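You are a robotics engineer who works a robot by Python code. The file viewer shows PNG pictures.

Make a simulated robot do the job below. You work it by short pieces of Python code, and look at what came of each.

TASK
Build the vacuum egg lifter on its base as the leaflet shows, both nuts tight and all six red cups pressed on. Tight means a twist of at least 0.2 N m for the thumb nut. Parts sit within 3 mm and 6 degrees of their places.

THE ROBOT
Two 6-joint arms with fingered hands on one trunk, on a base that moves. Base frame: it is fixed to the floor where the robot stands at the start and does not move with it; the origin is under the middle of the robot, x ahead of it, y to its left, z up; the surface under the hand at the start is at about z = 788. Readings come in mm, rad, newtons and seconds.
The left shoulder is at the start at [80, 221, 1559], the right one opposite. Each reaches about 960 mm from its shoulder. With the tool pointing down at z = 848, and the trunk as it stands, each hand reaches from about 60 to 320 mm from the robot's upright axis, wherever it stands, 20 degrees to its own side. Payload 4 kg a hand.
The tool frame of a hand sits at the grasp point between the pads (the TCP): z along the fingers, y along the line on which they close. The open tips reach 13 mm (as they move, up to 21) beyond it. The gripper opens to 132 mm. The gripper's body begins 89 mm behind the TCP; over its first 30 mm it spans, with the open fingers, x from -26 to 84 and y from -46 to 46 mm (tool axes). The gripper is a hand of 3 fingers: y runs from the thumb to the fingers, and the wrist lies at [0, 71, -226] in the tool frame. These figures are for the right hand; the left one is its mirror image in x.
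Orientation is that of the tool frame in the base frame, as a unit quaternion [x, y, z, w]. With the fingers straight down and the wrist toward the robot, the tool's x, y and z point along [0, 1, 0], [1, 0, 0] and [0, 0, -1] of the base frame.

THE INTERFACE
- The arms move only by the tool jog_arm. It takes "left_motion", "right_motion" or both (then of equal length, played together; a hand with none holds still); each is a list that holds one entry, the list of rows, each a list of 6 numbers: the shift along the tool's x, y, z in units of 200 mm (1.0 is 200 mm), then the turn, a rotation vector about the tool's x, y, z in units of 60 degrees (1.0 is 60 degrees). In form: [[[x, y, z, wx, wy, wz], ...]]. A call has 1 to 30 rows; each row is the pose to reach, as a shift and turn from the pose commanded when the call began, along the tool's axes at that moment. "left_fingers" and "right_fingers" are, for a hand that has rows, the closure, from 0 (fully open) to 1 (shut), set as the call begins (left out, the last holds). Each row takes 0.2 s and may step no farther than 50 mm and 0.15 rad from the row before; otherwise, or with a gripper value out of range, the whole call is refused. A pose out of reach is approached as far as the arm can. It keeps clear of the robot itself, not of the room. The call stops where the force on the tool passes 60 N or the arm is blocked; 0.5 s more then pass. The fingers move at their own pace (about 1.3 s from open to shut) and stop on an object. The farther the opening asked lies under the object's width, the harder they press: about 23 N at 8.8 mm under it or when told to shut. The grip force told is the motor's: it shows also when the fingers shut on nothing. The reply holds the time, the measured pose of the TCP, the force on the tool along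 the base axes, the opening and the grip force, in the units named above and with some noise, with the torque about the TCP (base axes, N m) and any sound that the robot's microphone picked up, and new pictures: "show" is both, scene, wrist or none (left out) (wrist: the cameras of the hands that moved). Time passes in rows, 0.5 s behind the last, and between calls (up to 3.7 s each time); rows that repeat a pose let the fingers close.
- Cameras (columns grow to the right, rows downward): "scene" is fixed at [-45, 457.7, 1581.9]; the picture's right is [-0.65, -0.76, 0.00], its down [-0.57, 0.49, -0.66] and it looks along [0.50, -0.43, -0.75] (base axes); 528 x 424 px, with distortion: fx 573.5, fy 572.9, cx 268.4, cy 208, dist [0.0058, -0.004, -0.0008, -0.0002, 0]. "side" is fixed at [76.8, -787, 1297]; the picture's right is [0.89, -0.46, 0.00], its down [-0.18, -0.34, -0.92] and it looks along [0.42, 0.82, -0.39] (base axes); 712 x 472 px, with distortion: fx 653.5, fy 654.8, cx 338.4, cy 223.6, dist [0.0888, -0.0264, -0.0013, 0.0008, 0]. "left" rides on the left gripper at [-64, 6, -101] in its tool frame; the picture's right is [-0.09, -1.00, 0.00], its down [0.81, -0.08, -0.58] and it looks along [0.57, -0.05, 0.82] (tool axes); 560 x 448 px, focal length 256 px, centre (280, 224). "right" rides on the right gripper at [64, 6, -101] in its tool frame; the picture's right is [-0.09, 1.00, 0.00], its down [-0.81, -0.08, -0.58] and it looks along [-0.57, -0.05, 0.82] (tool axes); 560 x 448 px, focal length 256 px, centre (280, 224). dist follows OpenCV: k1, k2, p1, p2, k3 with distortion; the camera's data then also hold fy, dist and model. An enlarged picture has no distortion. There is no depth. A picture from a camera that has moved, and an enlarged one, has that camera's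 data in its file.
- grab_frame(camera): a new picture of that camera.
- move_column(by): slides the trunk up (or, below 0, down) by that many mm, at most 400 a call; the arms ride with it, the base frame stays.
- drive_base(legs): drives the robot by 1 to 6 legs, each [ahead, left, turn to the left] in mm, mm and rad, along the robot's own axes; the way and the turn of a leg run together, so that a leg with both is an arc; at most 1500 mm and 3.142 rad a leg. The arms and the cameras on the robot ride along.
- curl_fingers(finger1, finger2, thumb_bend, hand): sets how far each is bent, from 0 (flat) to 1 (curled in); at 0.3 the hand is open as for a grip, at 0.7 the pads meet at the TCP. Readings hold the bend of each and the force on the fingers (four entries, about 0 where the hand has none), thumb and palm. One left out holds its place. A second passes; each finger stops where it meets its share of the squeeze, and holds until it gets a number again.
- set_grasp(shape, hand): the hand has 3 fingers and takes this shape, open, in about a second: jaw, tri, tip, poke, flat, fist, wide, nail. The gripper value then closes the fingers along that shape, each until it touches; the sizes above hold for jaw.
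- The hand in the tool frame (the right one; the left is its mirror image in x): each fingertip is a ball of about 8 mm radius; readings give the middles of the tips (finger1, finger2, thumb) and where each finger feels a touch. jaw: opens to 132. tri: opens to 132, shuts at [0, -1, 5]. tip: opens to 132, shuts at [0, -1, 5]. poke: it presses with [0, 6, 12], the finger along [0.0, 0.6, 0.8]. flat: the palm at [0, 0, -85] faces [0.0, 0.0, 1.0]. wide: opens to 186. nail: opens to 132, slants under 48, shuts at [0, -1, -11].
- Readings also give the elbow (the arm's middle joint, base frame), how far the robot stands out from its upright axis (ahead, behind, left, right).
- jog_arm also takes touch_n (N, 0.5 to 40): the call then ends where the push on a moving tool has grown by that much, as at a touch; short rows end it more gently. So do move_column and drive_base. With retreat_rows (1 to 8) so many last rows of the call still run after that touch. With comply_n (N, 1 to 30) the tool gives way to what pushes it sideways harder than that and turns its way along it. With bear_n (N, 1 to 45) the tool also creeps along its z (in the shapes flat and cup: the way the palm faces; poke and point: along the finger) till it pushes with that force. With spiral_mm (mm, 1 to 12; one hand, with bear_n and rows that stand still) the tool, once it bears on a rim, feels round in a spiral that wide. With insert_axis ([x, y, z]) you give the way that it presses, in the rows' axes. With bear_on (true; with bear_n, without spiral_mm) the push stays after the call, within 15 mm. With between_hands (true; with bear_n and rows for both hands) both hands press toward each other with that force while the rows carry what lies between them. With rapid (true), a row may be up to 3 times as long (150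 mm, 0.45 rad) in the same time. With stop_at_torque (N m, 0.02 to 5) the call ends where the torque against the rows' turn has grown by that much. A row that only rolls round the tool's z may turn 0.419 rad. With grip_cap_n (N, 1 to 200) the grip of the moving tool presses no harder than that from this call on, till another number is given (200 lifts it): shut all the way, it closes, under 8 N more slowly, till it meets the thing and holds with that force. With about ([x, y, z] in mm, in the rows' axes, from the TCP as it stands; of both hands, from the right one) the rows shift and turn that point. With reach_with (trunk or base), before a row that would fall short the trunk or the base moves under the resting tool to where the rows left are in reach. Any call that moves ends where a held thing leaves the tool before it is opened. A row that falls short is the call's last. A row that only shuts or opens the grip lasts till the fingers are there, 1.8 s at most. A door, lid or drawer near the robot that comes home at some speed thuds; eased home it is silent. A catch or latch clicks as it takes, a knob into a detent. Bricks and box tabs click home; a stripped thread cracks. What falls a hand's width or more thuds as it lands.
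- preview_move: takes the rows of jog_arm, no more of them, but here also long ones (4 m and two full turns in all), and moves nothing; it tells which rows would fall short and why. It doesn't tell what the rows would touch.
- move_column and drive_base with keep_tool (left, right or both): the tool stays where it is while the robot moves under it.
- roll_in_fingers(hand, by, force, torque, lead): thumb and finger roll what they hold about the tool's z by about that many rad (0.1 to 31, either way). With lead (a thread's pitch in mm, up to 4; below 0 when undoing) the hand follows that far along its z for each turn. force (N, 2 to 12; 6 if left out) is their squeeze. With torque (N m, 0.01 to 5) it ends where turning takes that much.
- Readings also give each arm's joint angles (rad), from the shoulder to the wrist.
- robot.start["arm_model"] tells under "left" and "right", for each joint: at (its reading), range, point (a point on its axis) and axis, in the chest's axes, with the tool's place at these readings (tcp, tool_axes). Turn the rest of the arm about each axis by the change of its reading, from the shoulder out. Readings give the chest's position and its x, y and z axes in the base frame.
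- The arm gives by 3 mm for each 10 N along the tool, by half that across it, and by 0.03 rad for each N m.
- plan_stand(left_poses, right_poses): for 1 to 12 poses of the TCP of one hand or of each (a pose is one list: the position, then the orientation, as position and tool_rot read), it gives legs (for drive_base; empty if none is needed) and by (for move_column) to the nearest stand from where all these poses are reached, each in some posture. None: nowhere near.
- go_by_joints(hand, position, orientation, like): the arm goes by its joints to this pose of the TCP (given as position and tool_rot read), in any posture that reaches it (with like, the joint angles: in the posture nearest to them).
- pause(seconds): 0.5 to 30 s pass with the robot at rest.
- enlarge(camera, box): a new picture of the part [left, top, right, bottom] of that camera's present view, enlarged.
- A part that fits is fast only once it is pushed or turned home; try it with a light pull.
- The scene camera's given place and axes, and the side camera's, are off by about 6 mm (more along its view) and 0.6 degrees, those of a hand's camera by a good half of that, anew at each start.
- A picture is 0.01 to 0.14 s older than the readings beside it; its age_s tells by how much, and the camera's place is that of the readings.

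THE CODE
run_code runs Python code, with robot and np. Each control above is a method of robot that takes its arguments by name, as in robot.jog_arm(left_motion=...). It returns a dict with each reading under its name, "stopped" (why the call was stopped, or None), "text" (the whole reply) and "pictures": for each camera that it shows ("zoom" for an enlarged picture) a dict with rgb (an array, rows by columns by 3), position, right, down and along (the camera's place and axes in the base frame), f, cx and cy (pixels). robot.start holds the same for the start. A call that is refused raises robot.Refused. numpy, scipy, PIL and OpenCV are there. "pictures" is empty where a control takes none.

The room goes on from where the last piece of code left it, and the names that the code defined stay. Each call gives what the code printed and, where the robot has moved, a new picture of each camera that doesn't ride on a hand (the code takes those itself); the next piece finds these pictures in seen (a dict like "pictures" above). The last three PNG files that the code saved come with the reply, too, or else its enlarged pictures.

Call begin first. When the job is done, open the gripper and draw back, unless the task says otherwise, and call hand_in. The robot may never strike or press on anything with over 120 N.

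Request:
begin()

```text
The code runs in /workdir/runs/start0.
clock: 0.0
left_position: [601.3, 221.3, 942.8]
left_tool_rot: [0.706, 0.708, 0.0, 0.0]
left_wrist_force: [-1.5, -1.2, 2.7]
left_torque: [0.04, -0.19, -0.04]
left_width: 131.7
left_gripper_force: 0.1
left_shape: jaw
left_bend: [0.3, 0.3, 0.3]
left_finger forces: [0.0, 0.4, 0.1, 0.1, 0.1, 0.0]
left_fingertips: [[-11.5, 74.4, 5.2], [12.2, 73.8, 5.0], [-0.1, -74.5, 4.2]]
left_touch: [-, [16.3, 81.4, 11.5], -]
left_joint angles: [0.0, 0.677, 0.0, 0.651, 0.0, -2.023, 0.0]
left_elbow: [343.9, 222.7, 1291.0]
right_position: [600.3, -221.3, 941.5]
right_tool_rot: [0.707, 0.707, 0.0, -0.001]
right_wrist_force: [-0.3, 0.9, -0.4]
right_torque: [-0.01, 0.0, 0.01]
right_width: 131.5
right_gripper_force: 0.1
right_shape: jaw
right_bend: [0.3, 0.3, 0.3]
right_finger forces: [0.0, 0.1, 0.1, 0.1, 0.0, 0.1]
right_fingertips: [[12.0, 75.0, 4.9], [-11.8, 73.8, 4.9], [0.2, -75.1, 3.5]]
right_joint angles: [0.0, 0.675, 0.0, 0.651, 0.0, -2.023, 0.0]
right_elbow: [345.4, -221.5, 1291.0]
trunk travel left (down, up): [-811.0, 29.0]
robot x, y, heading: [-0.5, 0.8, -0.001]
stands out: [726.0, 290.0, 292.0, 293.0]
chest position: [4.8, -1.1, 1559.7]
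chest axes: [[1.0, 0.0, -0.0035], [0.0, 1.0, 0.0], [0.0035, 0.0, 1.0]]
at 0 s; pictures: scene, side
```

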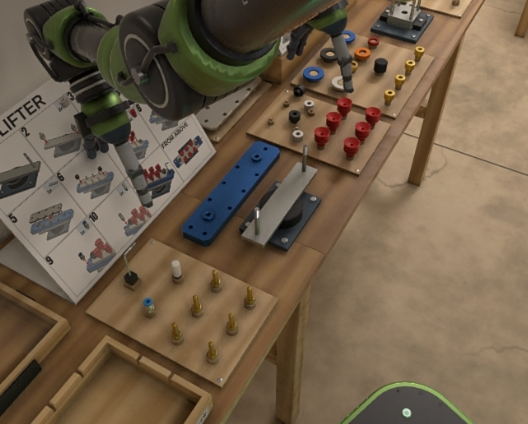

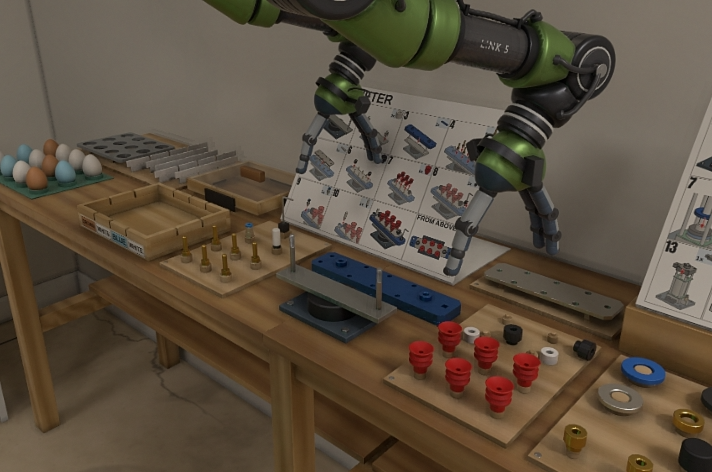

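```python
from PIL import Image
import json
print(robot.start.keys())
print(json.dumps(robot.start["arm_model"],default=str))
def save(p,name,scale=1):
    im=Image.fromarray(p['rgb'])
    if scale!=1: im=im.resize((int(im.width*scale),int(im.height*scale)),Image.LANCZOS)
    im.save(name)
r=robot.enlarge(camera='side',box=[280,80,520,290]); save(r['pictures']['zoom'],'a.png')
print({k:v for k,v in r['pictures']['zoom'].items() if k!='rgb'}, r['pictures']['zoom']['rgb'].shape)
r=robot.grab_frame(camera='left'); save(r['pictures']['left'],'b.png',1.5)
print({k:v for k,v in r['pictures']['left'].items() if k!='rgb'})
r=robot.grab_frame(camera='right'); save(r['pictures']['right'],'c.png',1.5)
```

```text
dict_keys(['stopped', 'text', 'clock', 'left_position', 'left_tool_rot', 'left_wrist_force', 'left_torque', 'left_width', 'left_gripper_force', 'left_shape', 'left_bend', 'left_finger forces', 'left_fingertips', 'left_touch', 'left_joint angles', 'left_elbow', 'right_position', 'right_tool_rot', 'right_wrist_force', 'right_torque', 'right_width', 'right_gripper_force', 'right_shape', 'right_bend', 'right_finger forces', 'right_fingertips', 'right_joint angles', 'right_elbow', 'trunk travel left (down, up)', 'robot x, y, heading', 'stands out', 'chest position', 'chest axes', 'pictures', 'arm_model'])
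{"left": {"at": [0.0, 0.67684, 0.0, 0.65083, 0.0, -2.02336, 0.0], "range": [[-1.8675, 1.8675], [-1.15192, 2.16421], [0.0, 0.0], [0.03491, 2.56563], [-2.86234, 2.86234], [-2.00713, 2.00713], [-3.00197, 3.00197]], "point": [[74.2, 220.9, 104.0], [74.5, 220.9, 0.4], [145.3, 220.9, -87.1], [339.9, 220.9, -267.3], [437.2, 220.9, -330.1], [663.1, 220.9, -385.3], [618.4, 220.9, -439.2]], "axis": [[-0.0035, 0.0, 1.0], [0.0001, -1.0, 0.0], [0.0, 0.0, 0.0], [0.0001, -1.0, 0.0], [-0.9714, 0.0, 0.2375], [0.0001, -1.0, 0.0001], [0.6383, 0.0001, 0.7698]], "slides": [false, false, false, false, false, false, false], "tcp": [593.7, 220.9, -611.4], "tool_axes": [[-0.0001, 1.0, -0.0001], [1.0, 0.0001, 0.0058], [0.0058, -0.0001, -1.0]]}, "right": {"at": [0.0, 0.67597, 0.0, 0.65153, 0.0, -2.02336, 0.00017], "range": [[-1.8675, 1.8675], [-1.15192, 2.16421], [0.0, 0.0], [0.03491, 2.56563], [-2.86234, 2.86234], [-2.00713, 2.00713], [-3.00197, 3.00197]], "point": [[74.2, -220.8, 104.0], [74.5, -220.8, 0.4], [145.2, -220.8, -87.1], [339.7, -220.8, -267.4], [437.0, -220.8, -330.3], [662.9, -220.8, -385.5], [618.2, -220.8, -439.4]], "axis": [[0.0035, 0.0, -1.0], [0.0, -1.0, 0.0], [0.0, 0.0, 0.0], [0.0, -1.0, 0.0], [0.9714, 0.0, -0.2374], [0.0, -1.0, 0.0001], [-0.6383, -0.0001, -0.7698]], "slides": [false, false, false, false, false, false, false], "tcp": [593.5, -220.8, -611.5], "tool_axes": [[0.0, 1.0, -0.0001], [1.0, 0.0, 0.0058], [0.0058, -0.0001, -1.0]]}}
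{'position': array([  76.8, -787. , 1297. ]), 'right': array([ 0.8879, -0.46  ,  0.    ]), 'down': array([-0.1785, -0.3445, -0.9217]), 'along': array([ 0.4239,  0.8184, -0.388 ]), 'f': 1486.5, 'cx': 217.3, 'cy': 324.0, 'age_s': 0.036} (475, 712, 3)
{'position': array([ 607.1,  156.2, 1043.9]), 'right': array([-9.957e-01, -9.260e-02,  6.000e-04]), 'down': array([-0.0754,  0.8147,  0.5751]), 'along': array([-0.0538,  0.5725, -0.8181]), 'f': 255.8, 'cx': 280.0, 'cy': 224.0, 'age_s': 0.021}
at 0 s; pictures: a.png, b.png, c.png
```

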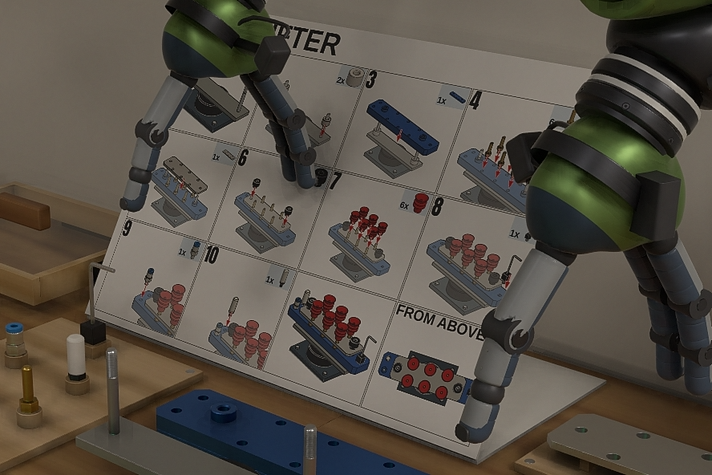

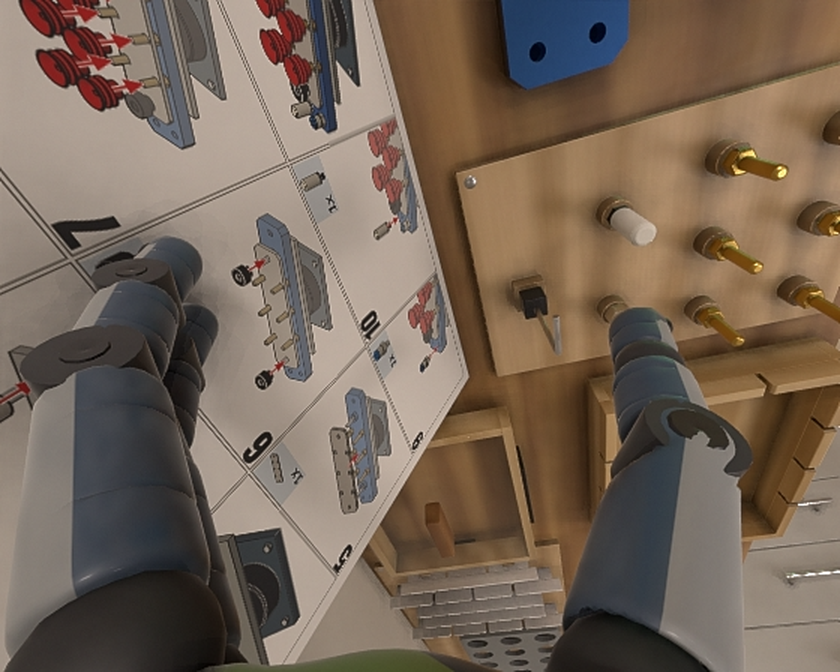

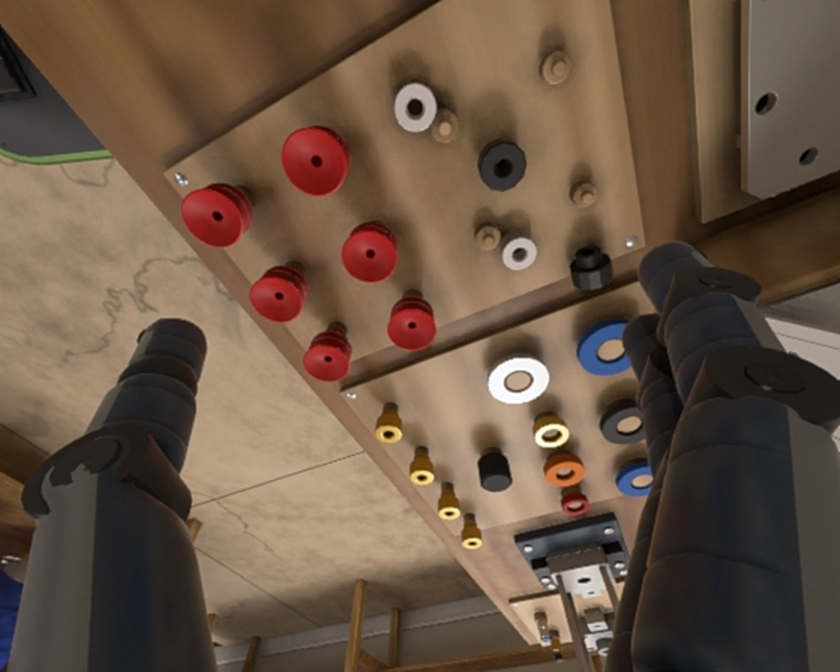

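```python
from scipy.spatial.transform import Rotation as Rot, Slerp
import cv2
np.set_printoptions(precision=3,suppress=True,linewidth=150)
S=dict(robot.start)
def upd(r):
    global S
    for k,v in r.items():
        if k not in('pictures',): S[k]=v
    return r
def pos(h): return np.array(S[h+'_position'],float)
def rot(h): return Rot.from_quat(S[h+'_tool_rot'])
def zoom(cam,box,name=None):
    r=robot.enlarge(camera=cam,box=[int(b) for b in box]); p=r['pictures']['zoom']
    if name: save(p,name)
    return p
def grab(cam,name=None,scale=1.5):
    r=robot.grab_frame(camera=cam); p=r['pictures'][cam]
    if name: save(p,name,scale)
    return p
def ray(p,u,v):
    if 'dist' in p and p['dist'] is not None:
        K=np.array([[p['f'],0,p['cx']],[0,p.get('fy',p['f']),p['cy']],[0,0,1]])
        x,y=cv2.undistortPoints(np.array([[[u,v]]],float),K,np.array(p['dist'],float))[0,0]
    else: x,y=(u-p['cx'])/p['f'],(v-p['cy'])/p['f']
    d=np.array(p['along'])+x*np.array(p['right'])+y*np.array(p['down'])
    return np.array(p['position'],float),d/np.linalg.norm(d)
def onz(p,u,v,z):
    o,d=ray(p,u,v); return o+d*(z-o[2])/d[2]
def proj(p,X):
    d=np.array(X,float)-p['position']; x,y,z=d@p['right'],d@p['down'],d@p['along']
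    if 'dist' in p and p['dist'] is not None:
        K=np.array([[p['f'],0,p['cx']],[0,p.get('fy',p['f']),p['cy']],[0,0,1]])
        return cv2.projectPoints(np.array([[x,y,z]]),np.zeros(3),np.zeros(3),K,np.array(p['dist'],float))[0][0,0]
    return np.array([p['cx']+p['f']*x/z,p['cy']+p['f']*y/z])
def tri(obs):
    A=np.zeros((3,3));b=np.zeros(3);R=[]
    for p,u,v in obs:
        o,d=ray(p,u,v);M=np.eye(3)-np.outer(d,d);A+=M;b+=M@o;R.append((o,M))
    X=np.linalg.solve(A,b)
    return X,[round(float(np.linalg.norm(M@(X-o))),2) for o,M in R]
print({k:v for k,v in robot.start['pictures']['scene'].items() if k!='rgb'})
p=zoom('scene',[0,80,230,310],'a.png')
p=zoom('side',[150,200,420,360],'b.png')
p=zoom('side',[370,250,640,450],'c.png')
```

```text
{'position': array([ -45. ,  457.7, 1581.9]), 'right': array([-0.651, -0.759,  0.   ]), 'down': array([-0.567,  0.486, -0.665]), 'along': array([ 0.505, -0.433, -0.747]), 'f': 573.5, 'cx': 268.4, 'cy': 208.0, 'fy': 572.9, 'dist': array([ 0.006, -0.004, -0.001, -0.   ,  0.   ]), 'model': 'radial', 'age_s': 0.019}
at 0 s; pictures: a.png, b.png, c.png
```

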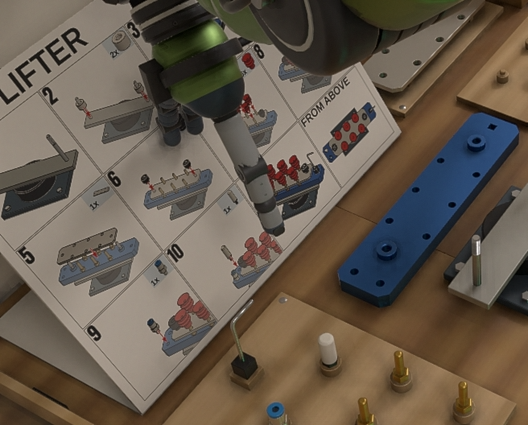

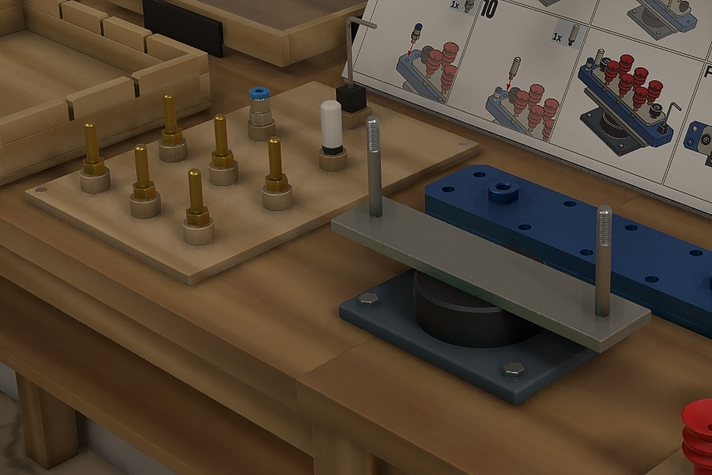

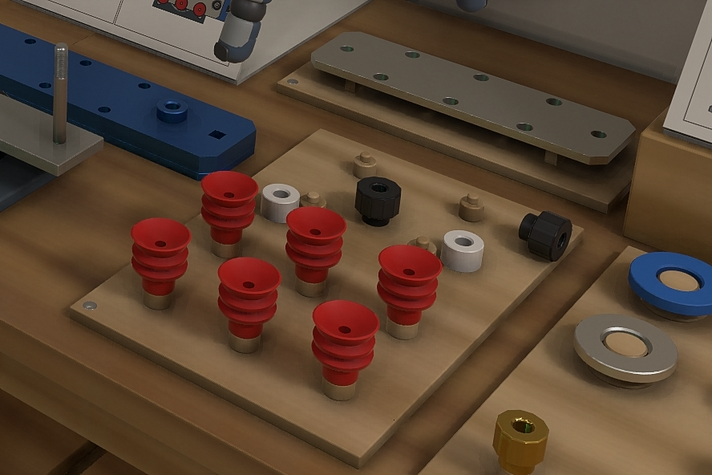

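```python
DOWN=Rot.from_matrix(np.array([[0,1,0],[1,0,0],[0,0,-1.]]).T)
def RZ(deg): return Rot.from_euler('z',deg,degrees=True)
def yawR(deg): return RZ(deg)*DOWN
def mkrows(p0,R0,way,step=30,rstep=0.12):
    rows=[];pp,RR=p0,R0
    for p,R in way:
        p=np.array(p,float); R=RR if R is None else R
        dr=(RR.inv()*R).as_rotvec()
        n=max(1,int(np.ceil(np.linalg.norm(p-pp)/step)),int(np.ceil(np.linalg.norm(dr)/rstep)))
        for i in range(1,n+1):
            q=pp+(p-pp)*i/n; Q=RR*Rot.from_rotvec(dr*i/n)
            rows.append(list(R0.inv().apply(q-p0)/200)+list((R0.inv()*Q).as_rotvec()/(np.pi/3)))
        pp,RR=p,R
    return [[float(x) for x in r] for r in rows]
def brief(h,r=None):
    r=r or S
    R=Rot.from_quat(r[h+'_tool_rot']); e=(R*DOWN.inv()).as_euler('xyz',degrees=True)
    print(h,'p',np.array(r[h+'_position']),'e',e.round(1),'F',r[h+'_wrist_force'],'T',r[h+'_torque'],'w',r[h+'_width'],'g',r[h+'_gripper_force'],'stop',r.get('stopped'),'t',r['clock'])
def jog(h,rows,fingers=None,quiet=False,**kw):
    a={h+'_motion':[rows]}
    if fingers is not None: a[h+'_fingers']=fingers
    r=upd(robot.jog_arm(**a,**kw))
    if not quiet: brief(h,r)
    return r
def goto(h,p,R=None,step=30,rstep=0.12,hold=0,**kw):
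    p=np.array(p,float)
    while True:
        rows=mkrows(pos(h),rot(h),[(p,R)],step,rstep)
        if len(rows)+hold<=30: return jog(h,rows+[rows[-1]]*hold,**kw)
        r=jog(h,rows[:24],quiet=True,**kw)
        if r['stopped']: brief(h); return r
def prev(h,p,R=None):
    p0,R0=pos(h),rot(h); R=R0 if R is None else R
    row=list(R0.inv().apply(np.array(p)-p0)/200)+list((R0.inv()*R).as_rotvec()/(np.pi/3))
    r=robot.preview_move(**{h+'_motion':[[[float(x) for x in row]]]}); print(r['text']); return r
prev('left',[430,330,1020],DOWN)
prev('right',[430,-330,1020],DOWN)
```

```text
left hand would fall short: row 1 (row 1: joint 5 at its end (1 is at the shoulder); short by 217.0 mm and 0.0 rad; no clear posture reaches the last pose from here; it does with the base 450.0 mm ahead and 0.0 to the left; with reach_with the robot looks for a place from which the rows are in reach)
left fingertips at the last pose, as now bent (base frame): [[501.0, 318.0, 1016.0], [502.0, 342.0, 1016.0], [352.0, 330.0, 1017.0]]
right hand would fall short: row 1 (row 1: joint 5 at its end (1 is at the shoulder); short by 216.0 mm and 0.0 rad; no clear posture reaches the last pose from here; it does with the base 450.0 mm ahead and 0.0 to the left; with reach_with the robot looks for a place from which the rows are in reach)
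right fingertips at the last pose, as now bent (base frame): [[502.0, -317.0, 1018.0], [502.0, -341.0, 1018.0], [353.0, -329.0, 1018.0]]
at 0 s; pictures: scene, side
```

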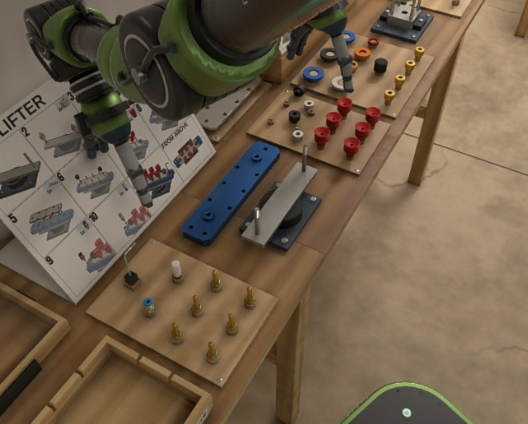

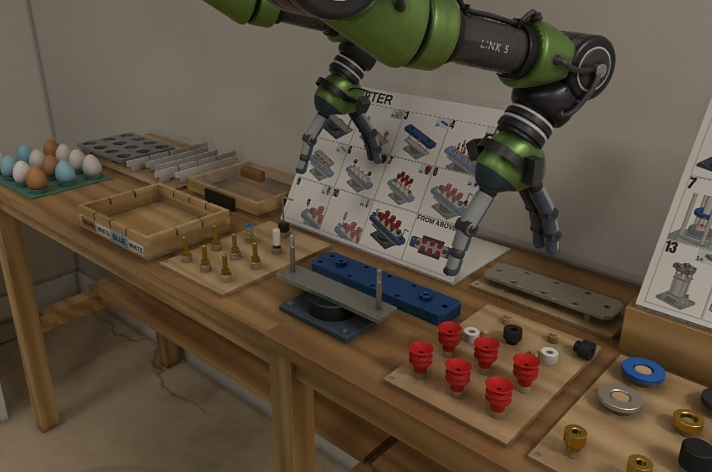

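```python
from scipy.optimize import least_squares
AM=robot.start['arm_model']
def _rv(a,t):
    K=np.array([[0,-a[2],a[1]],[a[2],0,-a[0]],[-a[1],a[0],0]]); return np.eye(3)+np.sin(t)*K+(1-np.cos(t))*K@K
def fk_chest(h,q,pts=False):
    m=AM[h];Rm=np.eye(3);t=np.zeros(3);P=[]
    for i in range(7):
        a=np.array(m['axis'][i],float);c=np.array(m['point'][i],float)
        P.append(Rm@c+t)
        if np.linalg.norm(a)<.5: continue
        Ri=_rv(a/np.linalg.norm(a),q[i]-m['at'][i])
        t=t+Rm@(c-Ri@c);Rm=Rm@Ri
    p=Rm@np.array(m['tcp'])+t;Rt=Rm@np.array(m['tool_axes']).T
    return (p,Rt,P) if pts else (p,Rt)
def chest(): return np.array(S['chest position'],float),np.array(S['chest axes'],float).T
def fk(h,q,ch=None):
    c,A=ch or chest();p,Rt,P=fk_chest(h,q,True);return c+A@p,A@Rt,[c+A@x for x in P]
IDX=[0,1,3,4,5,6]
def ik(h,p,R,q0=None,ch=None,multi=False):
    c,A=ch or chest(); pc=A.T@(np.array(p,float)-c); Rc=A.T@R.as_matrix()
    lo=np.array(AM[h]['range'])[IDX,0];hi=np.array(AM[h]['range'])[IDX,1]
    def f(x):
        q=np.zeros(7);q[IDX]=x;pp,RR=fk_chest(h,q)
        return np.r_[pp-pc,200*Rot.from_matrix(Rc.T@RR).as_rotvec()]
    q0=np.array(S[h+'_joint angles'] if q0 is None else q0,float)
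    starts=[q0[IDX]]
    if multi:
        for a in(-2,-1,0,1,2):
            for b in(-1.2,1.2):
                for cc in(-2,0,2): starts.append(np.array([0,0.4,1.0,a,b,cc]))
    out=[]
    for s in starts:
        r=least_squares(f,np.clip(s,lo+1e-3,hi-1e-3),bounds=(lo,hi),max_nfev=60)
        q=np.zeros(7);q[IDX]=r.x;e=np.linalg.norm(r.fun)
        if not multi: return q,e
        if e<1 and not any(np.abs(q-o).max()<.05 for o in out): out.append(q)
    return out
print(fk('left',S['left_joint angles'])[0],pos('left'))
sc=robot.start['pictures']['scene'];sd=robot.start['pictures']['side']
for n,a,b in[('studL',(257,209),(292,236)),('studR',(305,146),(379,270)),('cup',(351,143),(499,385)),('nut',(295,116),(513,331)),('nipple',(211,343),(204,246)),('white',(176,263),(277,230)),('key',(131,277),(283,228))]:
    print(n,tri([(sc,*a),(sd,*b)]))
c0,A0=chest()
import time;t=time.time()
for dz in(0,-100,-200,-300):
  for yaw in(0,45,90,135,180,-135,-90,-45):
    print(dz,yaw,[list(q[IDX].round(2)) for q in ik('left',[480,0,850],yawR(yaw),ch=(c0+[0,0,dz],A0),multi=True)].__repr__().replace('np.float64',''))
print(time.time()-t)
```

```text
[596.598 219.8   946.323] [601.3 221.3 942.8]
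studL (array([437.938,  69.124, 885.125]), [1.52, 1.52])
studR (array([498.009, -93.636, 885.472]), [1.55, 1.55])
cup (array([ 551.005, -271.932,  777.809]), [22.24, 22.24])
nut (array([ 645.129, -206.014,  806.447]), [3.99, 3.99])
nipple (array([338.8  , 249.474, 810.053]), [10.22, 10.22])
white (array([470.116, 213.737, 832.935]), [2.05, 2.05])
key (array([509.721, 277.59 , 806.422]), [0.38, 0.38])
0 0 [[(-0.44), (0.56), (0.55), (0.28), (-1.75), (0.4)], [(-0.44), (0.56), (0.55), (-2.86), (1.75), (-2.75)]]
0 45 [[(-0.36), (0.37), (0.87), (0.63), (-1.57), (1.04)], [(-0.36), (0.37), (0.87), (-2.52), (1.57), (-2.11)]]
0 90 [[(-0.36), (0.18), (1.13), (0.72), (-1.15), (1.68)], [(-0.36), (0.18), (1.13), (-2.42), (1.15), (-1.46)]]
0 135 [[(-0.45), (0.07), (1.28), (0.33), (-0.7), (2.62)], [(-0.45), (0.07), (1.28), (-2.81), (0.7), (-0.52)]]
0 180 [[(-0.59), (0.09), (1.25), (-0.52), (-0.8), (-2.29)], [(-0.59), (0.09), (1.25), (2.62), (0.8), (0.85)]]
0 -135 [[(-0.66), (0.23), (1.07), (-0.73), (-1.28), (-1.49)], [(-0.66), (0.23), (1.07), (2.41), (1.28), (1.65)]]
0 -90 [[(-0.63), (0.43), (0.78), (-0.55), (-1.65), (-0.86)], [(-0.63), (0.43), (0.78), (2.59), (1.65), (2.28)]]
0 -45 [[(-0.54), (0.6), (0.48), (-0.16), (-1.76), (-0.22)]]
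-100 0 []
-100 45 [[(-0.36), (0.28), (1.31), (0.65), (-1.85), (1.24)], [(-0.36), (0.28), (1.31), (-2.49), (1.85), (-1.9)]]
-100 90 [[(-0.36), (0.12), (1.51), (0.66), (-1.39), (1.89)], [(-0.36), (0.12), (1.51), (-2.48), (1.39), (-1.25)]]
-100 135 [[(-0.45), (0.02), (1.63), (0.25), (-1.0), (2.74)]]
-100 180 [[(-0.59), (0.04), (1.61), (-0.42), (-1.08), (-2.46)], [(-0.59), (0.04), (1.61), (2.73), (1.08), (0.68)]]
-100 -135 [[(-0.66), (0.17), (1.46), (-0.69), (-1.53), (-1.7)], [(-0.66), (0.16), (1.46), (2.45), (1.53), (1.44)]]
-100 -90 [[(-0.63), (0.32), (1.25), (-0.6), (-1.95), (-1.06)], [(-0.63), (0.32), (1.25), (2.55), (1.95), (2.08)]]
-100 -45 []
-200 0 []
-200 45 []
-200 90 [[(-0.36), (0.15), (1.77), (0.65), (-1.62), (2.06)], [(-0.36), (0.15), (1.77), (-2.49), (1.62), (-1.08)]]
-200 135 [[(-0.45), (0.05), (1.89), (0.22), (-1.28), (2.82)]]
-200 180 [[(-0.59), (0.07), (1.87), (-0.37), (-1.34), (-2.58)], [(-0.59), (0.07), (1.87), (2.77), (1.34), (0.56)]]
-200 -135 [[(-0.66), (0.19), (1.72), (-0.7), (-1.75), (-1.89)], [(-0.66), (0.19), (1.72), (2.44), (1.75), (1.25)]]
-200 -90 []
-200 -45 []
-300 0 []
-300 45 []
-300 90 [[(-0.36), (0.25), (1.95), (0.68), (-1.84), (2.23)], [(-0.36), (0.25), (1.95), (-2.47), (1.84), (-0.91)]]
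-300 135 [[(-0.45), (0.16), (2.07), (0.21), (-1.56), (2.88)]]
-300 180 [[(-0.59), (0.17), (2.05), (-0.36), (-1.61), (-2.69)], [(-0.59), (0.17), (2.05), (2.78), (1.61), (0.46)]]
-300 -135 [[(-0.66), (0.28), (1.9), (-0.76), (-1.95), (-2.08)], [(-0.66), (0.28), (1.9), (2.38), (1.95), (1.06)]]
-300 -90 []
-300 -45 []
52.564884424209595
at 0 s; pictures: none, as the robot has not moved
```

```python
def chk(h,p,R,n=6):
    p0,R0=pos(h),rot(h);dr=(R0.inv()*R).as_rotvec();q=None
    for i in range(1,n+1):
        q,e=ik(h,p0+(np.array(p)-p0)*i/n,R0*Rot.from_rotvec(dr*i/n),q)
        if e>1 or i==n: print(h,i,q[IDX].round(2),round(e,1))
    return q
chk('left',[450,330,930],yawR(60))
chk('right',[540,-400,940],yawR(-70))
print(proj(sd,[540,-400,940]),proj(sd,[540,-400,1100]),proj(sd,[450,330,930]))
prev('left',[450,330,930],yawR(60));prev('right',[540,-400,940],yawR(-70))
print(onz(sd,636,308,850),onz(sd,447,283,788),onz(sd,283,222,788),onz(sc,76,302,788),onz(sc,215,151,788))
```

```text
left 1 [ 0.06  0.66  0.64  0.09 -2.01  0.13] 11.1
left 2 [ 0.11  0.59  0.73  0.17 -2.01  0.27] 24.1
left 3 [ 0.17  0.4   1.03  0.26 -2.01  0.42] 31.3
left 4 [ 0.23  0.27  1.22  0.34 -2.01  0.56] 30.8
left 5 [ 0.31  0.19  1.34  0.4  -2.01  0.68] 26.6
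left 6 [ 0.39  0.13  1.42  0.46 -2.01  0.79] 20.3
right 1 [ 0.08  0.67  0.64  0.09 -2.01  0.14] 1.7
right 2 [ 0.15  0.64  0.68  0.18 -2.01  0.28] 5.4
right 3 [ 0.23  0.6   0.76  0.27 -2.01  0.42] 6.3
right 4 [ 0.31  0.54  0.86  0.35 -2.01  0.56] 3.4
right 6 [ 0.47  0.48  0.96  0.49 -1.95  0.82] 0.0
[575.584 338.602] [600.761 184.675] [239.99  162.408]
left hand would fall short: row 1 (row 1: joint 5 at its end (1 is at the shoulder); short by 185.0 mm and 1.03 rad; no clear posture reaches the last pose from here; it does with the base 0.0 mm ahead and 100.0 to the left; it does with the tool turned by [0.227, -0.14, 0.0] rad about the base axes; with reach_with the robot looks for a place from which the rows are in reach)
left fingertips at the last pose, as now bent (base frame): [[495.0, 388.0, 926.0], [474.0, 400.0, 926.0], [410.0, 265.0, 927.0]]
right hand would fall short: row 1 (row 1: joint 5 at its end (1 is at the shoulder); short by 179.0 mm and 1.152 rad; another posture of the arm reaches the last pose; with reach_with the robot looks for a place from which the rows are in reach)
right fingertips at the last pose, as now bent (base frame): [[575.0, -465.0, 938.0], [552.0, -473.0, 938.0], [512.0, -329.0, 939.0]]
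[ 783.417 -283.209  850.   ] [675.878 -19.23  788.   ] [537.426 345.402 788.   ] [538.958 366.571 788.   ] [679.755 -20.585 788.   ]
at 0 s; pictures: scene, side
```

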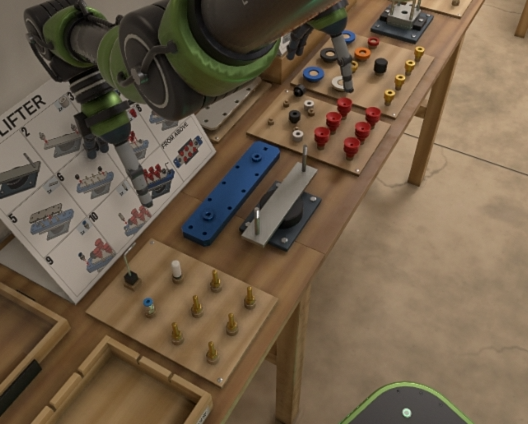

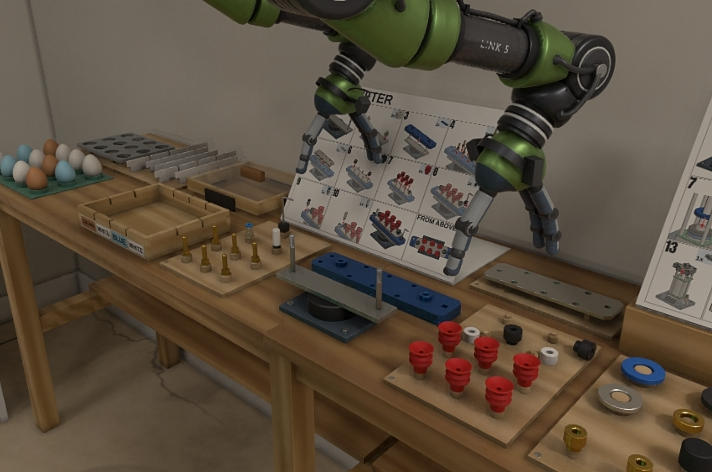

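```python
def RY(d): return Rot.from_euler('y',d,degrees=True)
def RX(d): return Rot.from_euler('x',d,degrees=True)
Rt=RY(-35)*DOWN
chk('left',[430,330,1000],Rt);chk('right',[480,-430,1000],Rt)
prev('left',[430,330,1000],Rt);prev('right',[480,-430,1000],Rt)
```

```text
left 1 [ 0.04  0.49  0.97 -0.02 -2.01 -0.04] 23.1
left 2 [ 0.08  0.25  1.36 -0.04 -2.01 -0.09] 26.1
left 3 [ 0.13  0.11  1.59 -0.05 -2.01 -0.15] 19.1
left 4 [ 0.19  0.    1.75 -0.06 -2.01 -0.21] 8.2
left 6 [ 0.38 -0.21  2.01 -0.03 -1.88 -0.39] 0.0
right 1 [ 0.06  0.53  0.9  -0.04 -2.01 -0.07] 17.6
right 2 [ 0.14  0.33  1.26 -0.07 -2.01 -0.16] 19.9
right 3 [ 0.22  0.22  1.45 -0.09 -2.01 -0.25] 12.5
right 4 [ 0.32  0.15  1.59 -0.1  -2.01 -0.35] 1.7
right 6 [ 0.56  0.03  1.77 -0.05 -1.87 -0.58] 0.0
left hand would fall short: row 1 (row 1: joint 5 at its end (1 is at the shoulder); short by 211.0 mm and 0.611 rad; another posture of the arm reaches the last pose; with reach_with the robot looks for a place from which the rows are in reach)
left fingertips at the last pose, as now bent (base frame): [[491.0, 318.0, 1040.0], [491.0, 342.0, 1040.0], [368.0, 330.0, 955.0]]
right hand would fall short: row 1 (row 1: joint 5 at its end (1 is at the shoulder); short by 247.0 mm and 0.611 rad; another posture of the arm reaches the last pose; with reach_with the robot looks for a place from which the rows are in reach)
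right fingertips at the last pose, as now bent (base frame): [[541.0, -417.0, 1041.0], [541.0, -441.0, 1041.0], [419.0, -429.0, 956.0]]
at 0 s; pictures: scene, side
```

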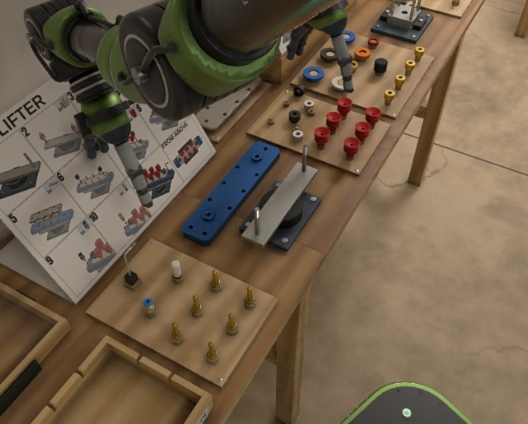

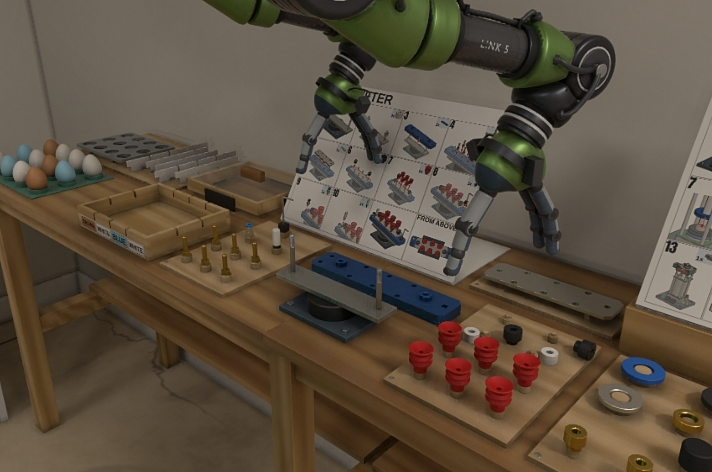

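```python
r=upd(robot.move_column(by=25)); print(r['text'])
def jplan(h,p,R,q1=None,n=12):
    q0=np.array(S[h+'_joint angles'],float)
    q1,e=ik(h,p,R,q0 if q1 is None else q1)
    f0,Rf0,_=fk(h,q0);dp=pos(h)-f0;dR=(rot(h)*Rot.from_matrix(Rf0).inv()).as_rotvec()
    way=[]
    for i in range(1,n+1):
        s=i/n;pp,RR,_=fk(h,q0+(q1-q0)*s)
        way.append((pp+dp*(1-s),Rot.from_rotvec(dR*(1-s))*Rot.from_matrix(RR)))
    return way,q1,e
for h,p in(('left',[430,330,1020]),('right',[480,-430,1020])):
    way,q1,e=jplan(h,p,Rt);print(q1,e)
    for w in way[::2]: print(w[0].round(0),(w[0]+w[1].apply([0,82,13])).round(0),(w[0]+w[1].apply([0,-84,13])).round(0))
```

```text
clock: 1.2
left_position: [601.1, 220.3, 968.7]
left_tool_rot: [0.706, 0.708, 0.0, 0.0]
left_wrist_force: [-0.4, -0.1, -0.8]
left_torque: [-0.01, 0.02, 0.0]
left_width: 131.7
left_gripper_force: 0.1
left_shape: jaw
left_bend: [0.3, 0.3, 0.3]
left_finger forces: [0.0, 0.0, 0.1, 0.1, 0.0, 0.0]
left_fingertips: [[-11.5, 74.4, 5.2], [12.2, 73.8, 5.0], [-0.1, -74.5, 4.2]]
left_joint angles: [0.0, 0.679, 0.0, 0.648, 0.0, -2.023, 0.0]
left_elbow: [343.0, 222.3, 1318.1]
right_position: [599.9, -220.9, 968.5]
right_tool_rot: [0.707, 0.707, -0.001, -0.001]
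right_wrist_force: [1.3, 0.3, -0.8]
right_torque: [0.02, -0.01, -0.01]
right_width: 131.5
right_gripper_force: 0.0
right_shape: jaw
right_bend: [0.3, 0.3, 0.3]
right_finger forces: [0.0, 0.0, 0.0, 0.0, 0.0, 0.1]
right_fingertips: [[12.0, 75.0, 4.9], [-11.8, 73.8, 4.9], [0.2, -75.1, 3.5]]
right_joint angles: [0.0, 0.677, 0.0, 0.651, 0.0, -2.025, 0.0]
right_elbow: [343.6, -220.1, 1315.6]
trunk travel left (down, up): [-836.0, 4.0]
robot x, y, heading: [-0.5, 0.8, -0.001]
stands out: [727.0, 290.0, 293.0, 293.0]
chest position: [6.3, 0.4, 1583.2]
chest axes: [[1.0, 0.0, -0.0039], [0.0, 1.0, 0.0], [0.0039, 0.0, 1.0]]
[ 0.373 -0.217  0.     2.005 -0.033 -1.869 -0.382] 2.6302348989049413e-13
[596. 234. 959.] [678. 235. 950.] [513. 233. 942.]
[579. 260. 947.] [662. 261. 947.] [498. 258. 921.]
[555. 284. 945.] [638. 285. 953.] [477. 281. 911.]
[525. 303. 953.] [606. 305. 970.] [451. 300. 911.]
[489. 318. 972.] [568. 319. 997.] [420. 315. 923.]
[ 450.  327. 1001.] [ 527.  328. 1034.] [386. 326. 946.]
[ 0.569  0.024  0.     1.763 -0.049 -1.859 -0.581] 1.794555201040697e-13
[ 600. -242.  964.] [ 683. -242.  955.] [ 517. -241.  947.]
[ 595. -284.  959.] [ 678. -285.  959.] [ 514. -281.  933.]
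[ 581. -324.  962.] [ 664. -326.  970.] [ 504. -320.  927.]
[ 560. -361.  970.] [ 641. -363.  988.] [ 487. -356.  928.]
[ 532. -393.  986.] [ 611. -395. 1011.] [ 463. -389.  936.]
[ 499. -419. 1007.] [ 575. -420. 1040.] [ 435. -418.  951.]
at 1 s; pictures: scene, side
```

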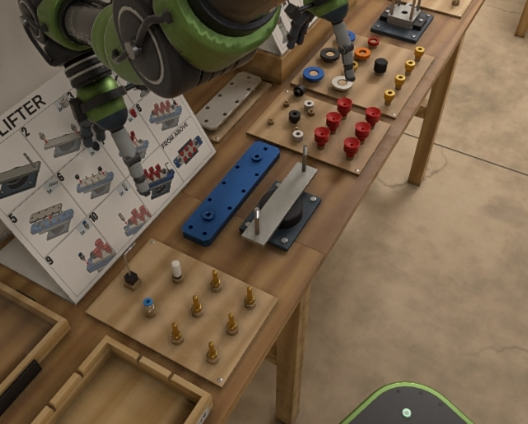

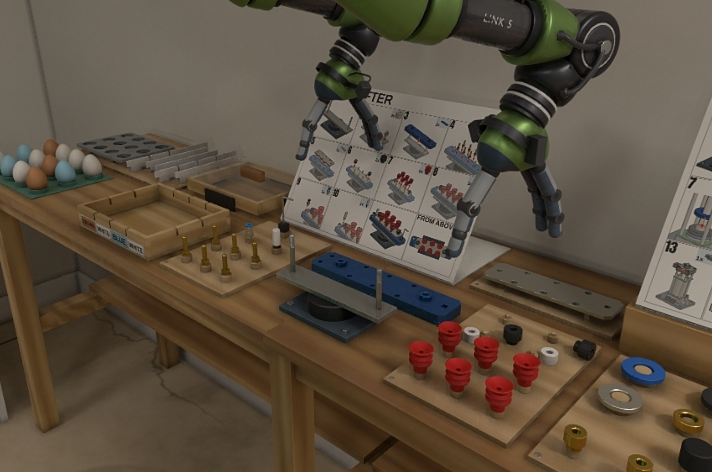

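```python
def follow(h,way,step=35,rstep=0.13,**kw):
    i=0
    while i<len(way):
        k=len(way)
        while len(mkrows(pos(h),rot(h),way[i:k],step,rstep))>30: k-=1
        r=jog(h,mkrows(pos(h),rot(h),way[i:k],step,rstep),**kw)
        if r['stopped']: return r
        i=k
    return r
for h,p in(('left',[430,330,1020]),('right',[560,-400,1000])):
    way,q1,e=jplan(h,p,Rt);r=follow(h,way)
print(r['text'])
zoom('side',[300,85,420,205],'a.png');zoom('side',[390,100,510,220],'b.png');zoom('side',[280,170,470,285],'c.png')
```

```text
left p [ 427.9  329.8 1019.9] e [ -0.3 -34.9  -0.2] F [0.2, -0.1, -0.3] T [-0.01, -0.01, -0.05] w 131.7 g 0.1 stop None t 4.9
right p [ 558.  -399.7 1001.3] e [  0.  -35.    0.3] F [0.3, -0.2, -0.3] T [-0.01, 0.02, 0.03] w 131.5 g 0.1 stop None t 8.6
clock: 8.6
left_position: [427.9, 329.5, 1020.1]
left_tool_rot: [0.677, 0.673, 0.211, 0.213]
left_wrist_force: [0.0, -1.0, -0.2]
left_torque: [0.02, 0.04, 0.0]
left_width: 131.7
left_gripper_force: 0.0
left_shape: jaw
left_bend: [0.3, 0.3, 0.3]
left_finger forces: [0.0, 0.0, 0.0, 0.0, 0.0, 0.0]
left_fingertips: [[-11.5, 74.4, 5.2], [12.2, 73.8, 5.0], [-0.1, -74.5, 4.2]]
left_joint angles: [0.379, -0.223, 0.0, 2.009, -0.031, -1.868, -0.393]
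left_elbow: [39.1, 205.7, 1211.5]
right_position: [558.0, -399.7, 1001.3]
right_tool_rot: [0.673, 0.676, 0.213, 0.212]
right_wrist_force: [0.3, -0.2, -0.3]
right_torque: [-0.01, 0.02, 0.03]
right_width: 131.5
right_gripper_force: 0.1
right_shape: jaw
right_bend: [0.3, 0.3, 0.3]
right_finger forces: [0.0, 0.0, 0.0, 0.0, 0.1, 0.0]
right_fingertips: [[12.0, 75.0, 4.9], [-11.8, 73.8, 4.9], [0.2, -75.1, 3.5]]
right_joint angles: [0.415, 0.162, 0.0, 1.539, -0.037, -1.78, -0.426]
right_elbow: [168.8, -259.1, 1219.8]
right joints allow a turn about the tool's z of: [3.491, -2.269]
trunk travel left (down, up): [-836.0, 4.0]
robot x, y, heading: [-0.5, 0.8, -0.001]
stands out: [633.0, 290.0, 381.0, 451.0]
chest position: [2.2, 0.0, 1582.8]
chest axes: [[1.0, 0.0, -0.0017], [0.0, 1.0, 0.0003], [0.0017, -0.0003, 1.0]]
at 9 s; pictures: scene, side, a.png, b.png, c.png
```

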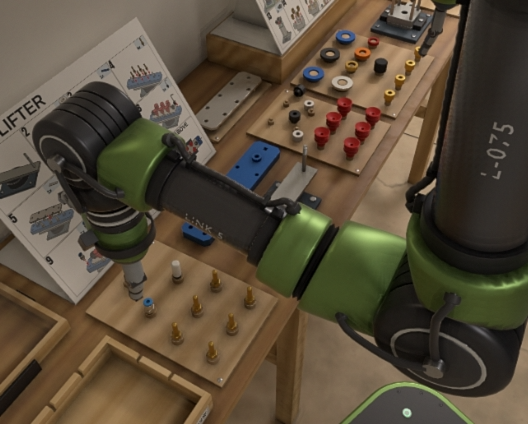

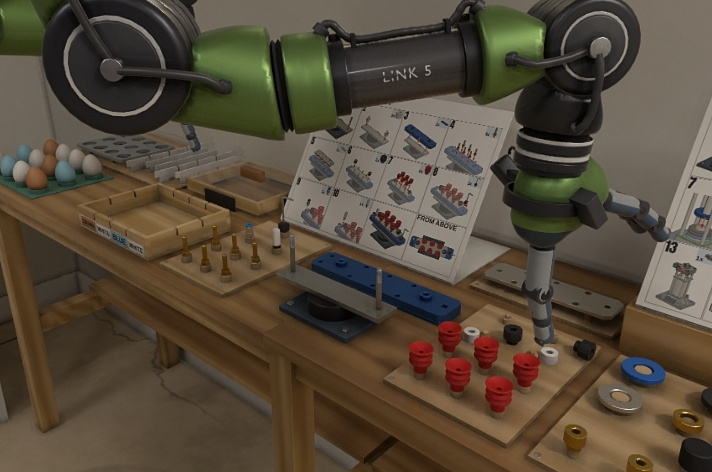

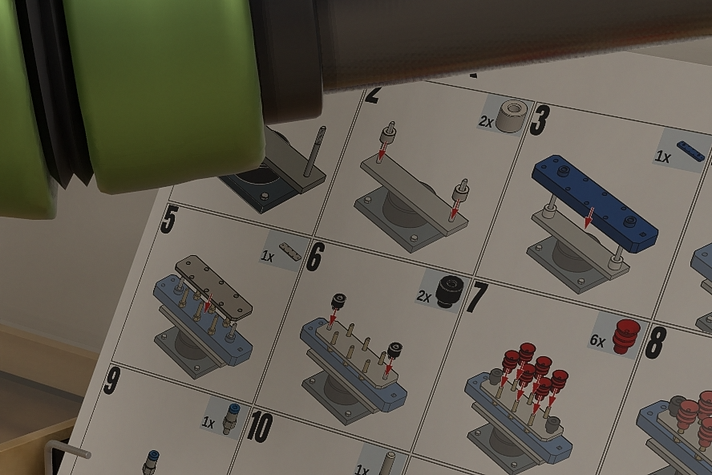

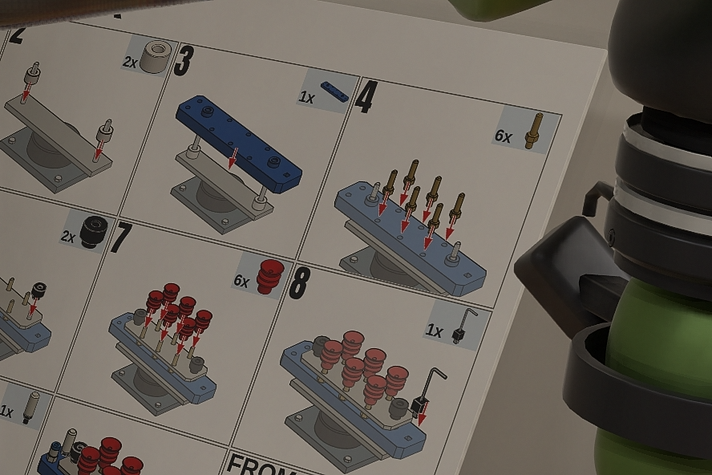

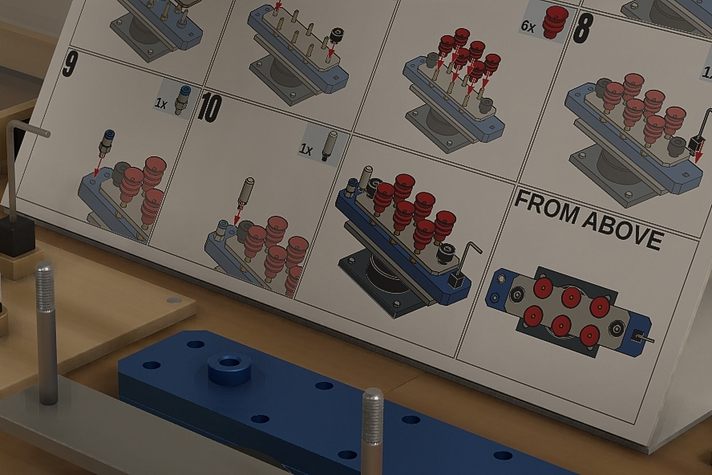

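```python
def zoomc(cam,cx,cy,w,h,name=None,scale=1):
    p=zoom(cam,[cx-w/2,cy-h/2,cx+w/2,cy+h/2])
    if name: save(p,name,scale)
    return p
p=zoomc('side',410,232,100,67,'a.png',1.7);print(p['f'],p['rgb'].shape)
zoomc('side',333,215,100,67,'b.png',1.7)
zoomc('side',455,178,110,90,'c.png',1.9)
```

```text
4639.7 (475, 712, 3)
at 9 s; pictures: a.png, b.png, c.png
```

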